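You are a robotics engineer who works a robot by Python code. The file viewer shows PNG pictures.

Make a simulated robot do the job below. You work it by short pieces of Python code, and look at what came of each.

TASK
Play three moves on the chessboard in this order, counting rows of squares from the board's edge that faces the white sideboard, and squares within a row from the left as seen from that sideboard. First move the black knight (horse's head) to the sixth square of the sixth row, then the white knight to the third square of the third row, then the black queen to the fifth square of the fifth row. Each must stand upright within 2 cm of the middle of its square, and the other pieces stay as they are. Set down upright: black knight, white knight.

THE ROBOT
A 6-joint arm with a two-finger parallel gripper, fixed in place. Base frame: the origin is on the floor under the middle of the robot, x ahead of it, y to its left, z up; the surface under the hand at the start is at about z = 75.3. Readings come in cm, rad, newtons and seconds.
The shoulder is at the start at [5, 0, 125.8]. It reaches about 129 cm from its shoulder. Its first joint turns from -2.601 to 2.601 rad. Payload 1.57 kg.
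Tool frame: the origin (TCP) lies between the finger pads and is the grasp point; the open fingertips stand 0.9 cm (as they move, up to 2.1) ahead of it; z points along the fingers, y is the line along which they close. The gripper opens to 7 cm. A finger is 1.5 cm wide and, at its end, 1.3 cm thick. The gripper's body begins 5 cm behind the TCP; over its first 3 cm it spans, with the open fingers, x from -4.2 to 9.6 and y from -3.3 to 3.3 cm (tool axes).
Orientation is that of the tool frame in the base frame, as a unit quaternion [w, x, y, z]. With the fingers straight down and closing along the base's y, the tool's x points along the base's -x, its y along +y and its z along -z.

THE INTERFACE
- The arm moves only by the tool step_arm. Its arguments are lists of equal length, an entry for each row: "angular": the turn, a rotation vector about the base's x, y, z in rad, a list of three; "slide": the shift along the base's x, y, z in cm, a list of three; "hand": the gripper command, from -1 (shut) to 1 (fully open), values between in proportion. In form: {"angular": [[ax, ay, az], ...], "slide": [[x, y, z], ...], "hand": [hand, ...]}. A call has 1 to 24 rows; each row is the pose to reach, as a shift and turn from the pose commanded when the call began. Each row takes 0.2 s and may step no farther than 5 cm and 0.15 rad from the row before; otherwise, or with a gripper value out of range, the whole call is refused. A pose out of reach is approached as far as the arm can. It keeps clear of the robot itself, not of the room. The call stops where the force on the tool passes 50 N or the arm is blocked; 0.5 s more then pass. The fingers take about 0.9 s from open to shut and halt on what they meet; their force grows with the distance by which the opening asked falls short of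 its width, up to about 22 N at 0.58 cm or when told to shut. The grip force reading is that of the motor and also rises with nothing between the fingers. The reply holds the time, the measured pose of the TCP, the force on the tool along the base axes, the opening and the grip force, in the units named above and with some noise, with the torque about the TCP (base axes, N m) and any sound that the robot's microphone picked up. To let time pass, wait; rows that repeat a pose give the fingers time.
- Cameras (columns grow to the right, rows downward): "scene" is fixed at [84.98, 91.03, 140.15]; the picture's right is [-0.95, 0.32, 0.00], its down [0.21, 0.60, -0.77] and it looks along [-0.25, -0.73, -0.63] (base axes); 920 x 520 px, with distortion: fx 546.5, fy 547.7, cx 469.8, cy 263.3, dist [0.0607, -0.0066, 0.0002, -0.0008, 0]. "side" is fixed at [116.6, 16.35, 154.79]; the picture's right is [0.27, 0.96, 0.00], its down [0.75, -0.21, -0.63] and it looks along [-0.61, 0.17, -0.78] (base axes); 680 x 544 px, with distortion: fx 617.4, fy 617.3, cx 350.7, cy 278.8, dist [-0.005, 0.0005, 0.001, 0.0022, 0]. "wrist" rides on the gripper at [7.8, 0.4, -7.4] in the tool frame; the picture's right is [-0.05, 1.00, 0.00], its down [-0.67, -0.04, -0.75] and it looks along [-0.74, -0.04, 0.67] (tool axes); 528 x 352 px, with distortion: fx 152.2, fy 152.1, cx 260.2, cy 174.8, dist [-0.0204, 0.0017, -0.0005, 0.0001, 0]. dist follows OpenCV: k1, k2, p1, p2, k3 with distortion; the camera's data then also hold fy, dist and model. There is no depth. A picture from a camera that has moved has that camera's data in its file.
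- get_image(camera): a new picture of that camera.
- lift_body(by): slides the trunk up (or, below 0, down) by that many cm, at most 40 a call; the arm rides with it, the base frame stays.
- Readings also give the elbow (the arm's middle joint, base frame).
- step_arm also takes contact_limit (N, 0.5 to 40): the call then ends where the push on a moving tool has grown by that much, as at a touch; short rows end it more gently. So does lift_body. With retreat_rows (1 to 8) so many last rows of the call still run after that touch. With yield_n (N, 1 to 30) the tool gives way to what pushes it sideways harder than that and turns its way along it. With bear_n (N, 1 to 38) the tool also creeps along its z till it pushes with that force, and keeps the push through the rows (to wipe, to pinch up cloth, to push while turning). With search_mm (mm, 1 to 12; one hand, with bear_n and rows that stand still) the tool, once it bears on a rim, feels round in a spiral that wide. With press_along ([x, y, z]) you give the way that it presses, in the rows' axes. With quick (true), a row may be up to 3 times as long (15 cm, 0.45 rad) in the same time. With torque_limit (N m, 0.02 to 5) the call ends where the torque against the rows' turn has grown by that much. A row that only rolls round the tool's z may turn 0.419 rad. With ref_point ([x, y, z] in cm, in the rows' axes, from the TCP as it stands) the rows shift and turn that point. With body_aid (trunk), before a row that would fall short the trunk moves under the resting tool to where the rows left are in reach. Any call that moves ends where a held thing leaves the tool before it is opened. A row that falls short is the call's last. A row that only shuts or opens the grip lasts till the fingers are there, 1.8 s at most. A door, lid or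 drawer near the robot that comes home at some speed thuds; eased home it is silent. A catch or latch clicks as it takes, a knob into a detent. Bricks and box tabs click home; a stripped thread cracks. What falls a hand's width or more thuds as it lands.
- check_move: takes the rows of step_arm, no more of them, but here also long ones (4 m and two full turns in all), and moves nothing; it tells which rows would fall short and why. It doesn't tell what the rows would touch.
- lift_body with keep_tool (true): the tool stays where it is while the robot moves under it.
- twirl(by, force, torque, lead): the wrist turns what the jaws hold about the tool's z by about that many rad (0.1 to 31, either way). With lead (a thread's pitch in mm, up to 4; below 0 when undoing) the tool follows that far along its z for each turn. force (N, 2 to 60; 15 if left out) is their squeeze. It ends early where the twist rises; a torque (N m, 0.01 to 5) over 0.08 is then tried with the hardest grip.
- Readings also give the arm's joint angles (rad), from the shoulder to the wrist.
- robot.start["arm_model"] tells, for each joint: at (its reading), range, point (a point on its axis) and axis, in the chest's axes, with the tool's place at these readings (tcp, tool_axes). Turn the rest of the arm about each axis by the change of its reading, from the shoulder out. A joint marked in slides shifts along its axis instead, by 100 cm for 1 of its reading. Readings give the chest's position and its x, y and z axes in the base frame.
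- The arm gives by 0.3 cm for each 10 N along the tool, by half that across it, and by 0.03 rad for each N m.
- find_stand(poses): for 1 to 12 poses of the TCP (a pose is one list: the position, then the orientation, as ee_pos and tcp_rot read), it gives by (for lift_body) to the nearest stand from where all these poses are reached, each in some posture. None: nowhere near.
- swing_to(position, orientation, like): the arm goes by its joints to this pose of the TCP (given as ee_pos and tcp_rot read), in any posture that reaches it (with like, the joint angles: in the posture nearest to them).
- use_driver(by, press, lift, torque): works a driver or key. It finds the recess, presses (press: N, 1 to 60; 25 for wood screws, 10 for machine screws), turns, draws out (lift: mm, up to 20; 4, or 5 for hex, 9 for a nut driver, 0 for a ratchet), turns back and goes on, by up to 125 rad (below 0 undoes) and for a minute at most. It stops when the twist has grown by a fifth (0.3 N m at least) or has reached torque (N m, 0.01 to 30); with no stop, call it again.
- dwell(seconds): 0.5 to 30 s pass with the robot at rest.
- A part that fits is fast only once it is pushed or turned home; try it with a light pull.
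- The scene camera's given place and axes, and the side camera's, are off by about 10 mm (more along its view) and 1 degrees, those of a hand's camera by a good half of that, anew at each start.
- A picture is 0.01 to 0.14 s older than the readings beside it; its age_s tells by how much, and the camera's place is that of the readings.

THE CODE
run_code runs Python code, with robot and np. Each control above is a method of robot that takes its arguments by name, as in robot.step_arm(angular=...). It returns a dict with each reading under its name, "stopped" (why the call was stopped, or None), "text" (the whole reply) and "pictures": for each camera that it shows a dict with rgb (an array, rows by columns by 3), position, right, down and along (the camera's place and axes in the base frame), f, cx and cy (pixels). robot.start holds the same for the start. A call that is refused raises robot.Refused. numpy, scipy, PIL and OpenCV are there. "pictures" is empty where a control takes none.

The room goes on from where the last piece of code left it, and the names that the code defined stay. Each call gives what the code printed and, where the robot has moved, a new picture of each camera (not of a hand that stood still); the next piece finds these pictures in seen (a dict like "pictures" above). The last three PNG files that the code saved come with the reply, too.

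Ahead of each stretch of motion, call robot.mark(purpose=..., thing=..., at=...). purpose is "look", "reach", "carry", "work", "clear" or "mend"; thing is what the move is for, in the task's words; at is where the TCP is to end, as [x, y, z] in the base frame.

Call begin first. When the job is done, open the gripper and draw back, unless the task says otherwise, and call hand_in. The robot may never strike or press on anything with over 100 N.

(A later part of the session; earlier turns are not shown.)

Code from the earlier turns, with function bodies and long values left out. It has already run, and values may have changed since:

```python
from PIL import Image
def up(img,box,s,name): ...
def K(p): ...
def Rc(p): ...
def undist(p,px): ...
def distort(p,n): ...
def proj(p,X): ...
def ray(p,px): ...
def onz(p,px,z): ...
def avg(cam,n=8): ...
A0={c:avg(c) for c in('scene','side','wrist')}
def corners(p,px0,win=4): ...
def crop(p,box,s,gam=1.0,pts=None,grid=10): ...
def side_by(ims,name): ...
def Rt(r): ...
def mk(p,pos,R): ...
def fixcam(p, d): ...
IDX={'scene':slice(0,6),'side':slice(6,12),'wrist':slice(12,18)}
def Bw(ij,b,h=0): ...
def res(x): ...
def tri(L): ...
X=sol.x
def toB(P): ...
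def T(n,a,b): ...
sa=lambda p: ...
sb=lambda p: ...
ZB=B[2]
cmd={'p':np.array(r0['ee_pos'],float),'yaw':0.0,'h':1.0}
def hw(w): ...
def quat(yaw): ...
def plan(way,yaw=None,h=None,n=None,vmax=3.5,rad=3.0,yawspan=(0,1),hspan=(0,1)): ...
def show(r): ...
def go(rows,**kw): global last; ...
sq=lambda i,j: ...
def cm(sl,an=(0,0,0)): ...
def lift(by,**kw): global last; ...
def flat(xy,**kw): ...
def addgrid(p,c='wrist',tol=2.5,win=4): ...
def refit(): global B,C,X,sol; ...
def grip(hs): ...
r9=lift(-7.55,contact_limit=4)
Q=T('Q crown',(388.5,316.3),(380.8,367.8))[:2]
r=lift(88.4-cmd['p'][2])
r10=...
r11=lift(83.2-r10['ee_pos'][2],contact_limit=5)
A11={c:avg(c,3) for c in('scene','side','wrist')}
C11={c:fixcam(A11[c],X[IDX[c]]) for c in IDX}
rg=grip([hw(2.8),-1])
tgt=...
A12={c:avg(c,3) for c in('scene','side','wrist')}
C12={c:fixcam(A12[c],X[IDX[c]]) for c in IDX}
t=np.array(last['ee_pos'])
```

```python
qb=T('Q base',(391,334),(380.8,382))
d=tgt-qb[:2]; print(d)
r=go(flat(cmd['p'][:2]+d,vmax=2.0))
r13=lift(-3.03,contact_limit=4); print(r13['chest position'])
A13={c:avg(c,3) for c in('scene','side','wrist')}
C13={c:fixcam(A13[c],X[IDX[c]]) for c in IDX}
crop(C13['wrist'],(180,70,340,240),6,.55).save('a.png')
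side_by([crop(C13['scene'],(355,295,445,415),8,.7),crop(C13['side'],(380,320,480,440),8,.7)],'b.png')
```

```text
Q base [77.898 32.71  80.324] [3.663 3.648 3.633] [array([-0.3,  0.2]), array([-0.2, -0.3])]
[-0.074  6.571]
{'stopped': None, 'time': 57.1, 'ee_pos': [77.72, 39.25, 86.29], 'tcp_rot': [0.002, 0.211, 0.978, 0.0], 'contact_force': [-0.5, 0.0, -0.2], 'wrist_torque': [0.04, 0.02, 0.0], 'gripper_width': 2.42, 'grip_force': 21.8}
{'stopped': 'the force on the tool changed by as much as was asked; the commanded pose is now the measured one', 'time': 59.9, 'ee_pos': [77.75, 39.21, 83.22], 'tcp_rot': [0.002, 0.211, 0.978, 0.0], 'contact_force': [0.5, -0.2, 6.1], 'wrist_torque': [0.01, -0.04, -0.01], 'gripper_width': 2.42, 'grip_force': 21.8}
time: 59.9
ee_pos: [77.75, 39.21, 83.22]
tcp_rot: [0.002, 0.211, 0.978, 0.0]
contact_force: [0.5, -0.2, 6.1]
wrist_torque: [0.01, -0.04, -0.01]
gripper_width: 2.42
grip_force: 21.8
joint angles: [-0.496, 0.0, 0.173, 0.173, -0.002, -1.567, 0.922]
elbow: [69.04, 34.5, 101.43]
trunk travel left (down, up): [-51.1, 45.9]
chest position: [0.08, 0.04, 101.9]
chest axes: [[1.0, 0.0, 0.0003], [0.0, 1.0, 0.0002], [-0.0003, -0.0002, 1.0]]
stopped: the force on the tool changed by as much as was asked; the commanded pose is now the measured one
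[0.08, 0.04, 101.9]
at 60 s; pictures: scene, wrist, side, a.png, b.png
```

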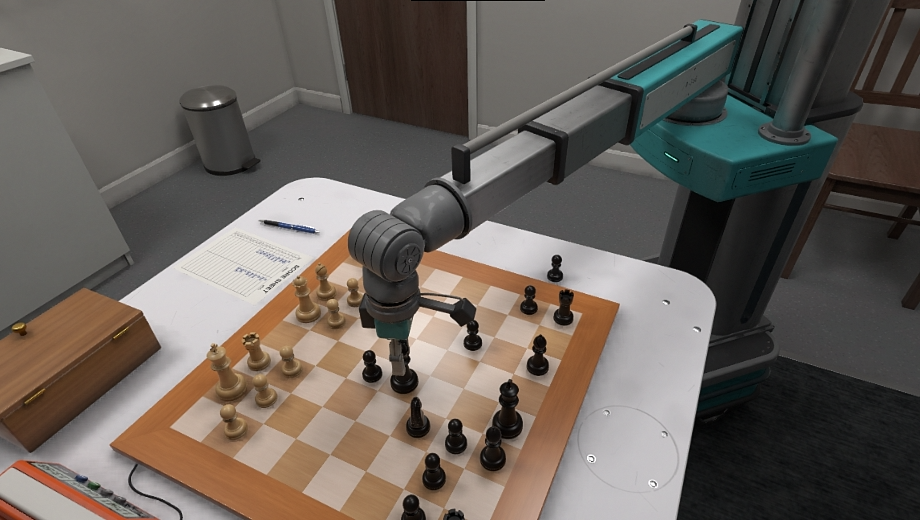

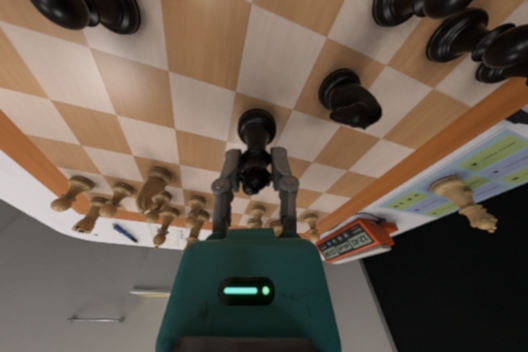

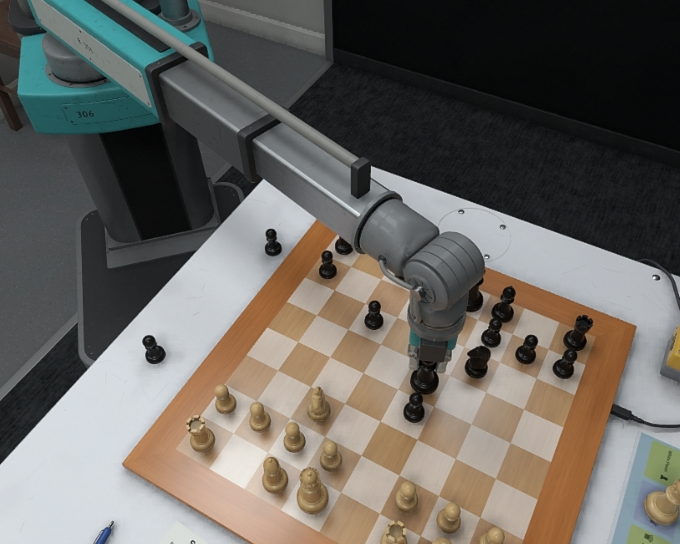

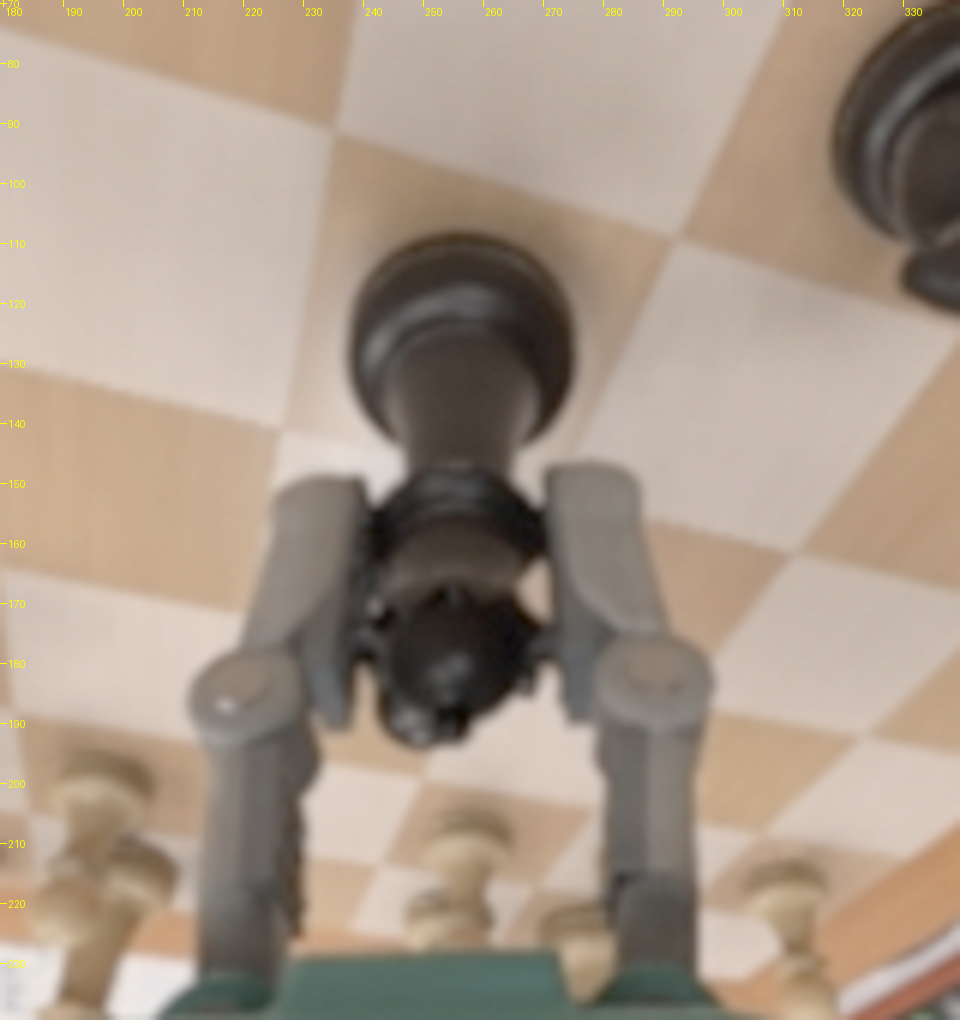

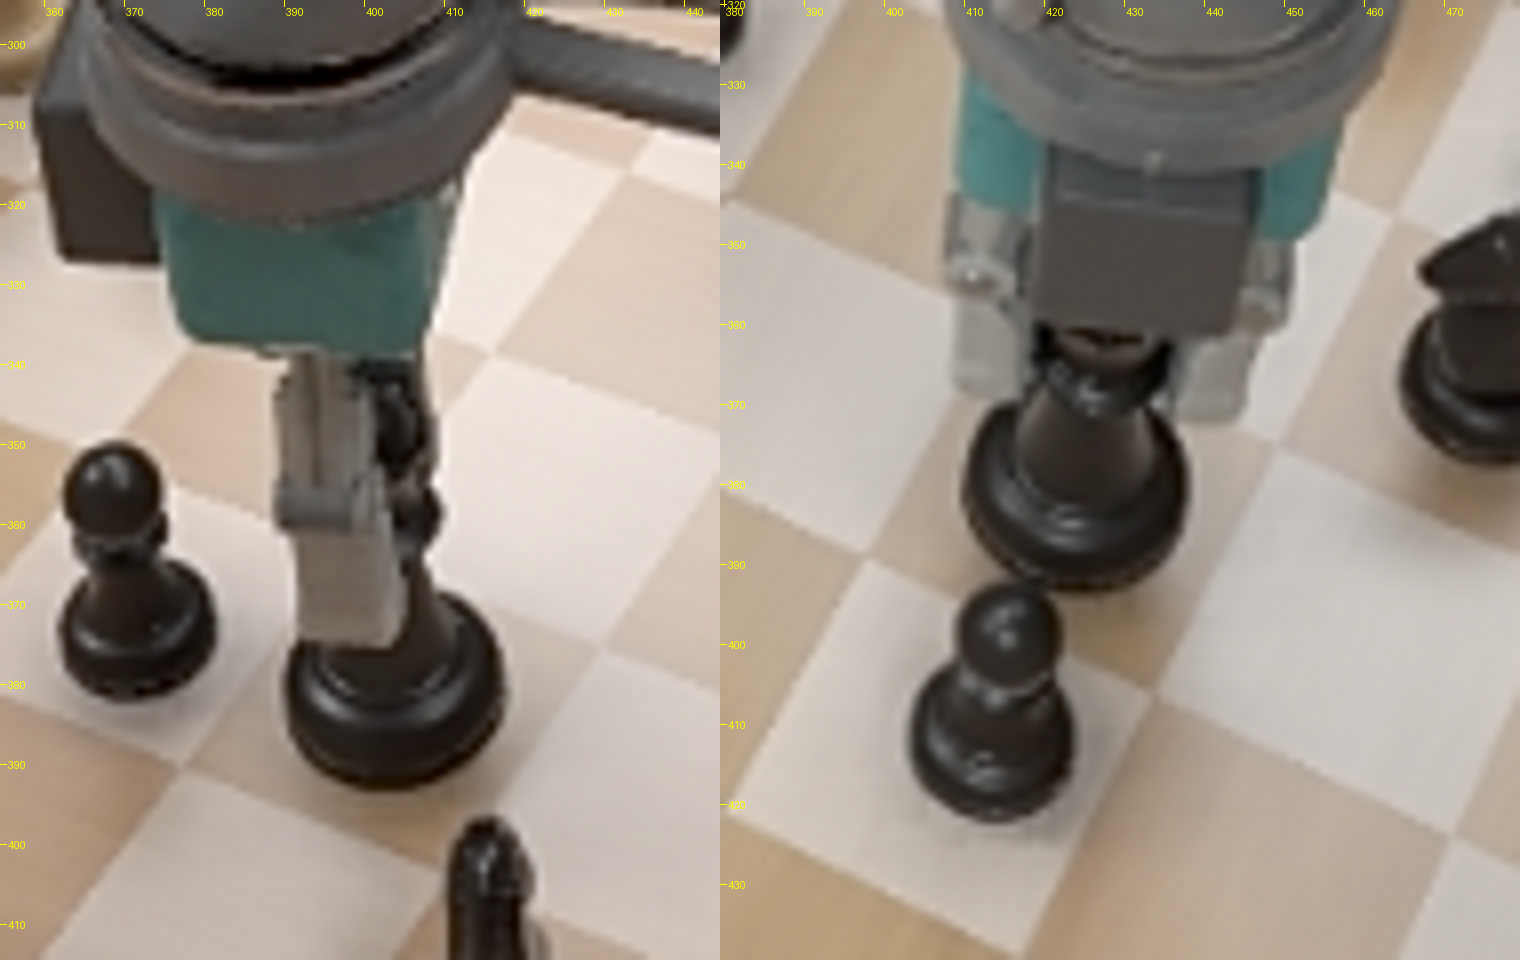

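```python
cmd['p']=np.array(r13['ee_pos'],float)
robot.mark(purpose='clear',thing='black queen',at=[*cmd['p'][:2],103.2])
grip([hw(3.0),hw(5.5)])
r14=lift(20)
AF={c:avg(c,6) for c in('scene','side','wrist')}
CF={c:fixcam(AF[c],X[IDX[c]]) for c in IDX}
th=np.linspace(0,2*np.pi,24,endpoint=False)
ring=np.concatenate([sq(i,i)+np.c_[r*np.cos(th),r*np.sin(th),0*th+.5] for i,r in((3,1.62),(5,1.95),(6,1.62))]+[[sq(i,i)+[0,0,h] for i,h in((3,6.1),(5,8.2),(6,6.1))]])
crop(CF['scene'],(320,270,490,450),6,.7,proj(CF['scene'],ring)).save('a.png')
crop(CF['side'],(285,320,515,440),6,.7,proj(CF['side'],ring)).save('b.png')
side_by([Image.fromarray(np.clip(np.abs(AF[c]['rgb'].astype(int)-A0[c]['rgb']).max(2)*4,0,255).astype(np.uint8)) for c in('scene','side')],'c.png')
```

```text
{'stopped': None, 'time': 61.5, 'ee_pos': [77.78, 39.21, 83.17], 'tcp_rot': [0.002, 0.211, 0.977, 0.002], 'contact_force': [-0.2, 0.2, 0.1], 'wrist_torque': [0.01, -0.02, 0.0], 'gripper_width': 5.47, 'grip_force': 0.1}
{'stopped': None, 'time': 64.3, 'ee_pos': [77.85, 39.3, 103.3], 'tcp_rot': [0.002, 0.211, 0.977, 0.002], 'contact_force': [0.1, 0.2, 1.0], 'wrist_torque': [0.01, -0.02, -0.02], 'gripper_width': 5.47, 'grip_force': 0.1}
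at 64 s; pictures: scene, wrist, side, a.png, b.png, c.png
```

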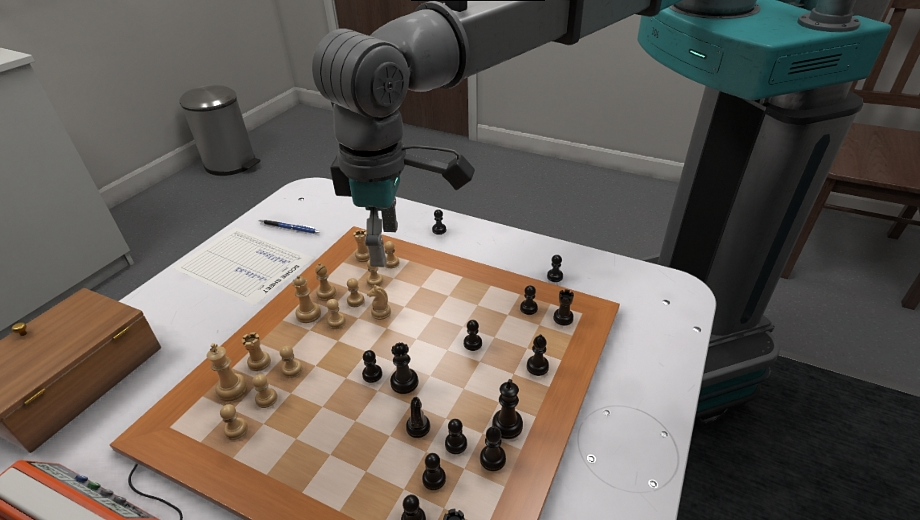

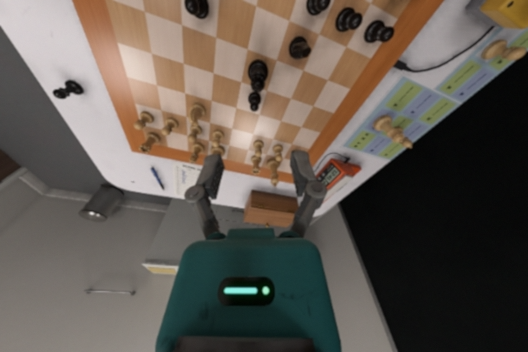

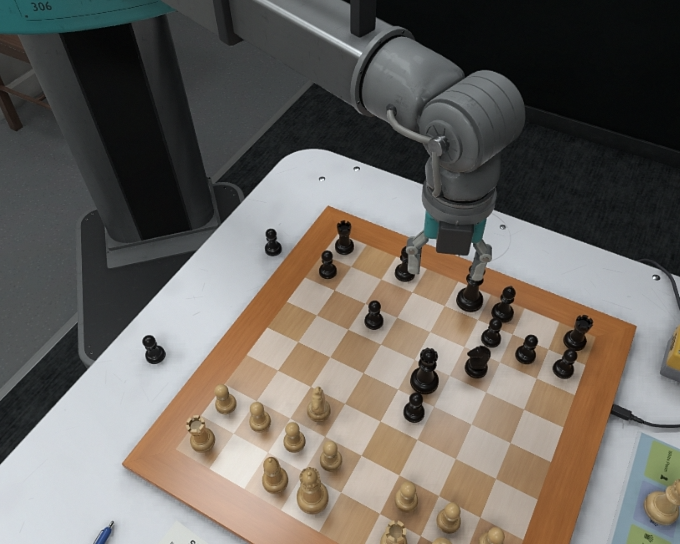

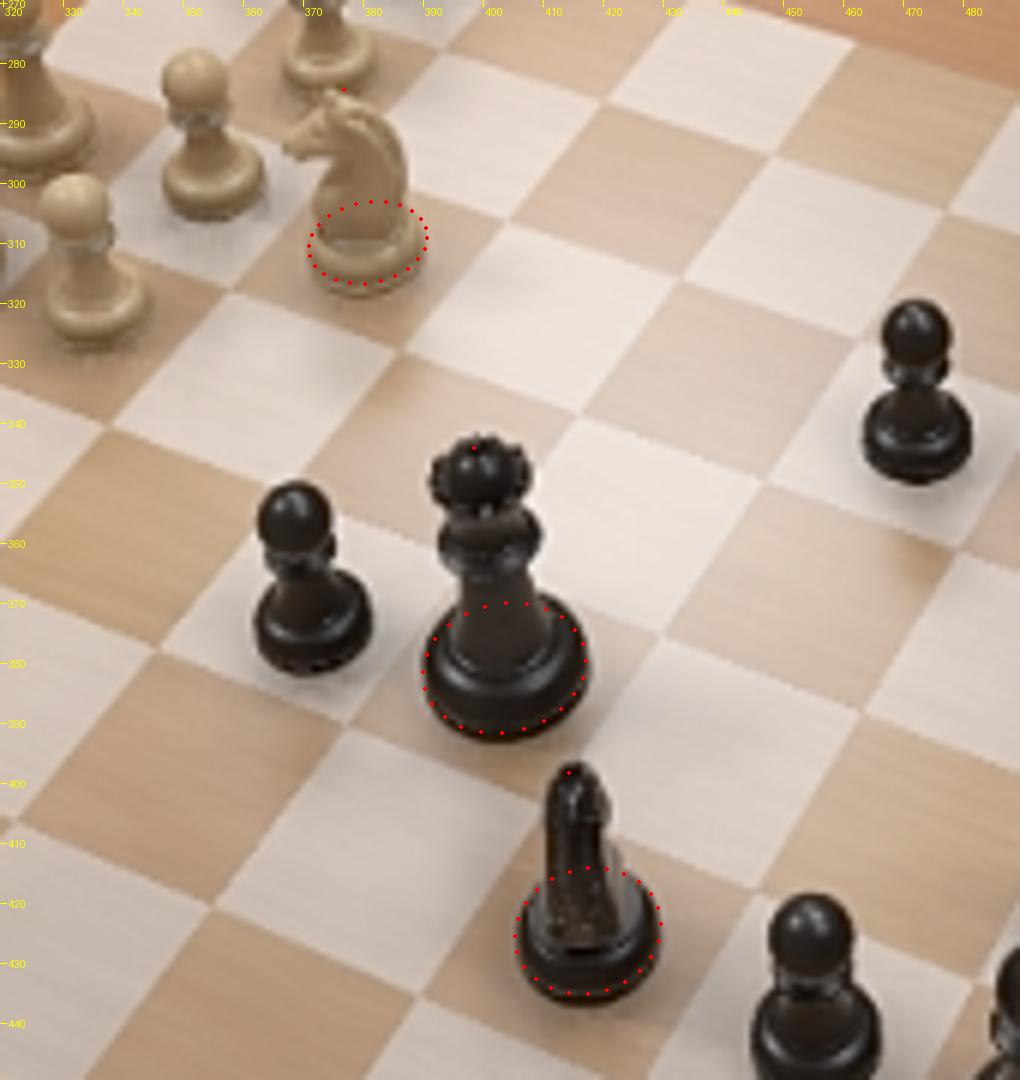

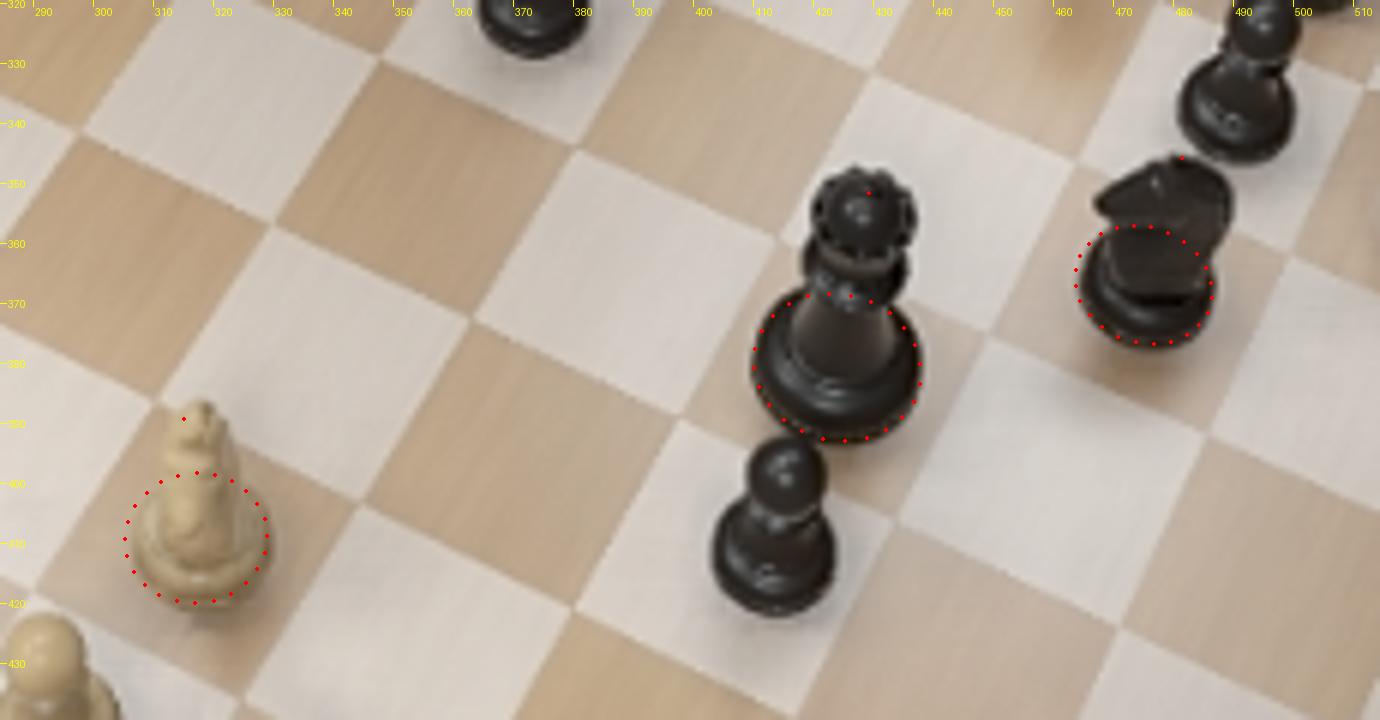

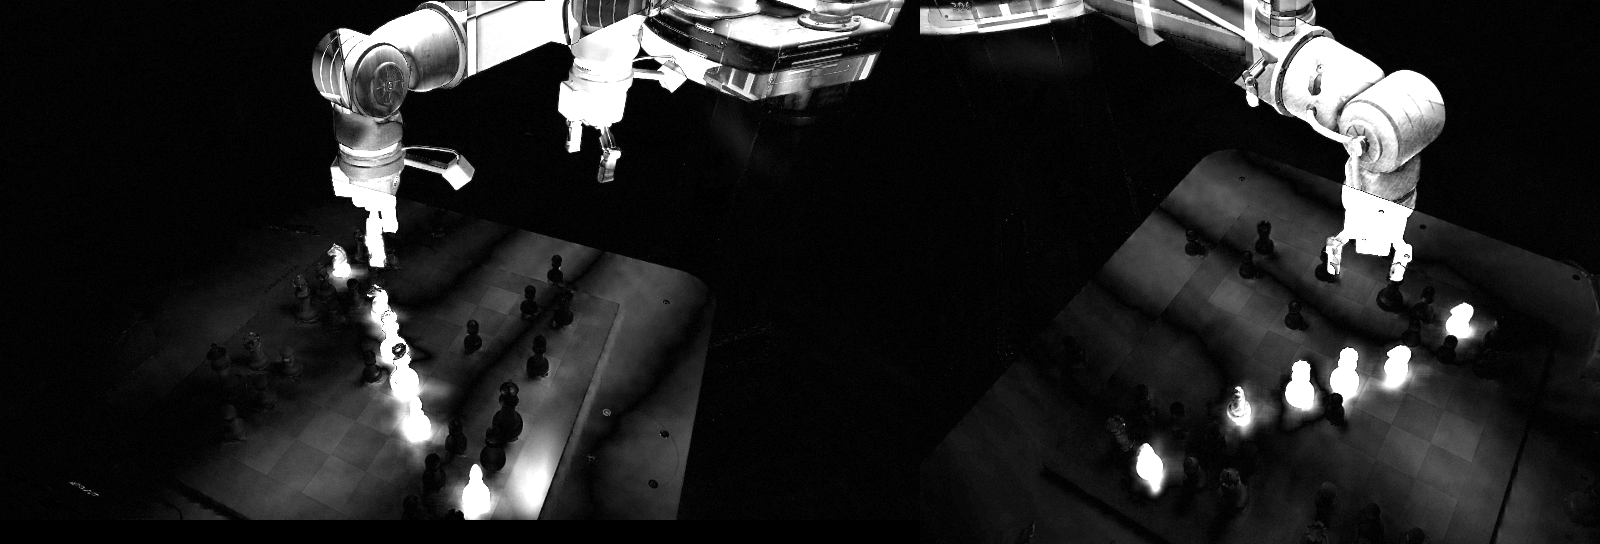

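Request:
hand_in()

```text
Handed in.
```

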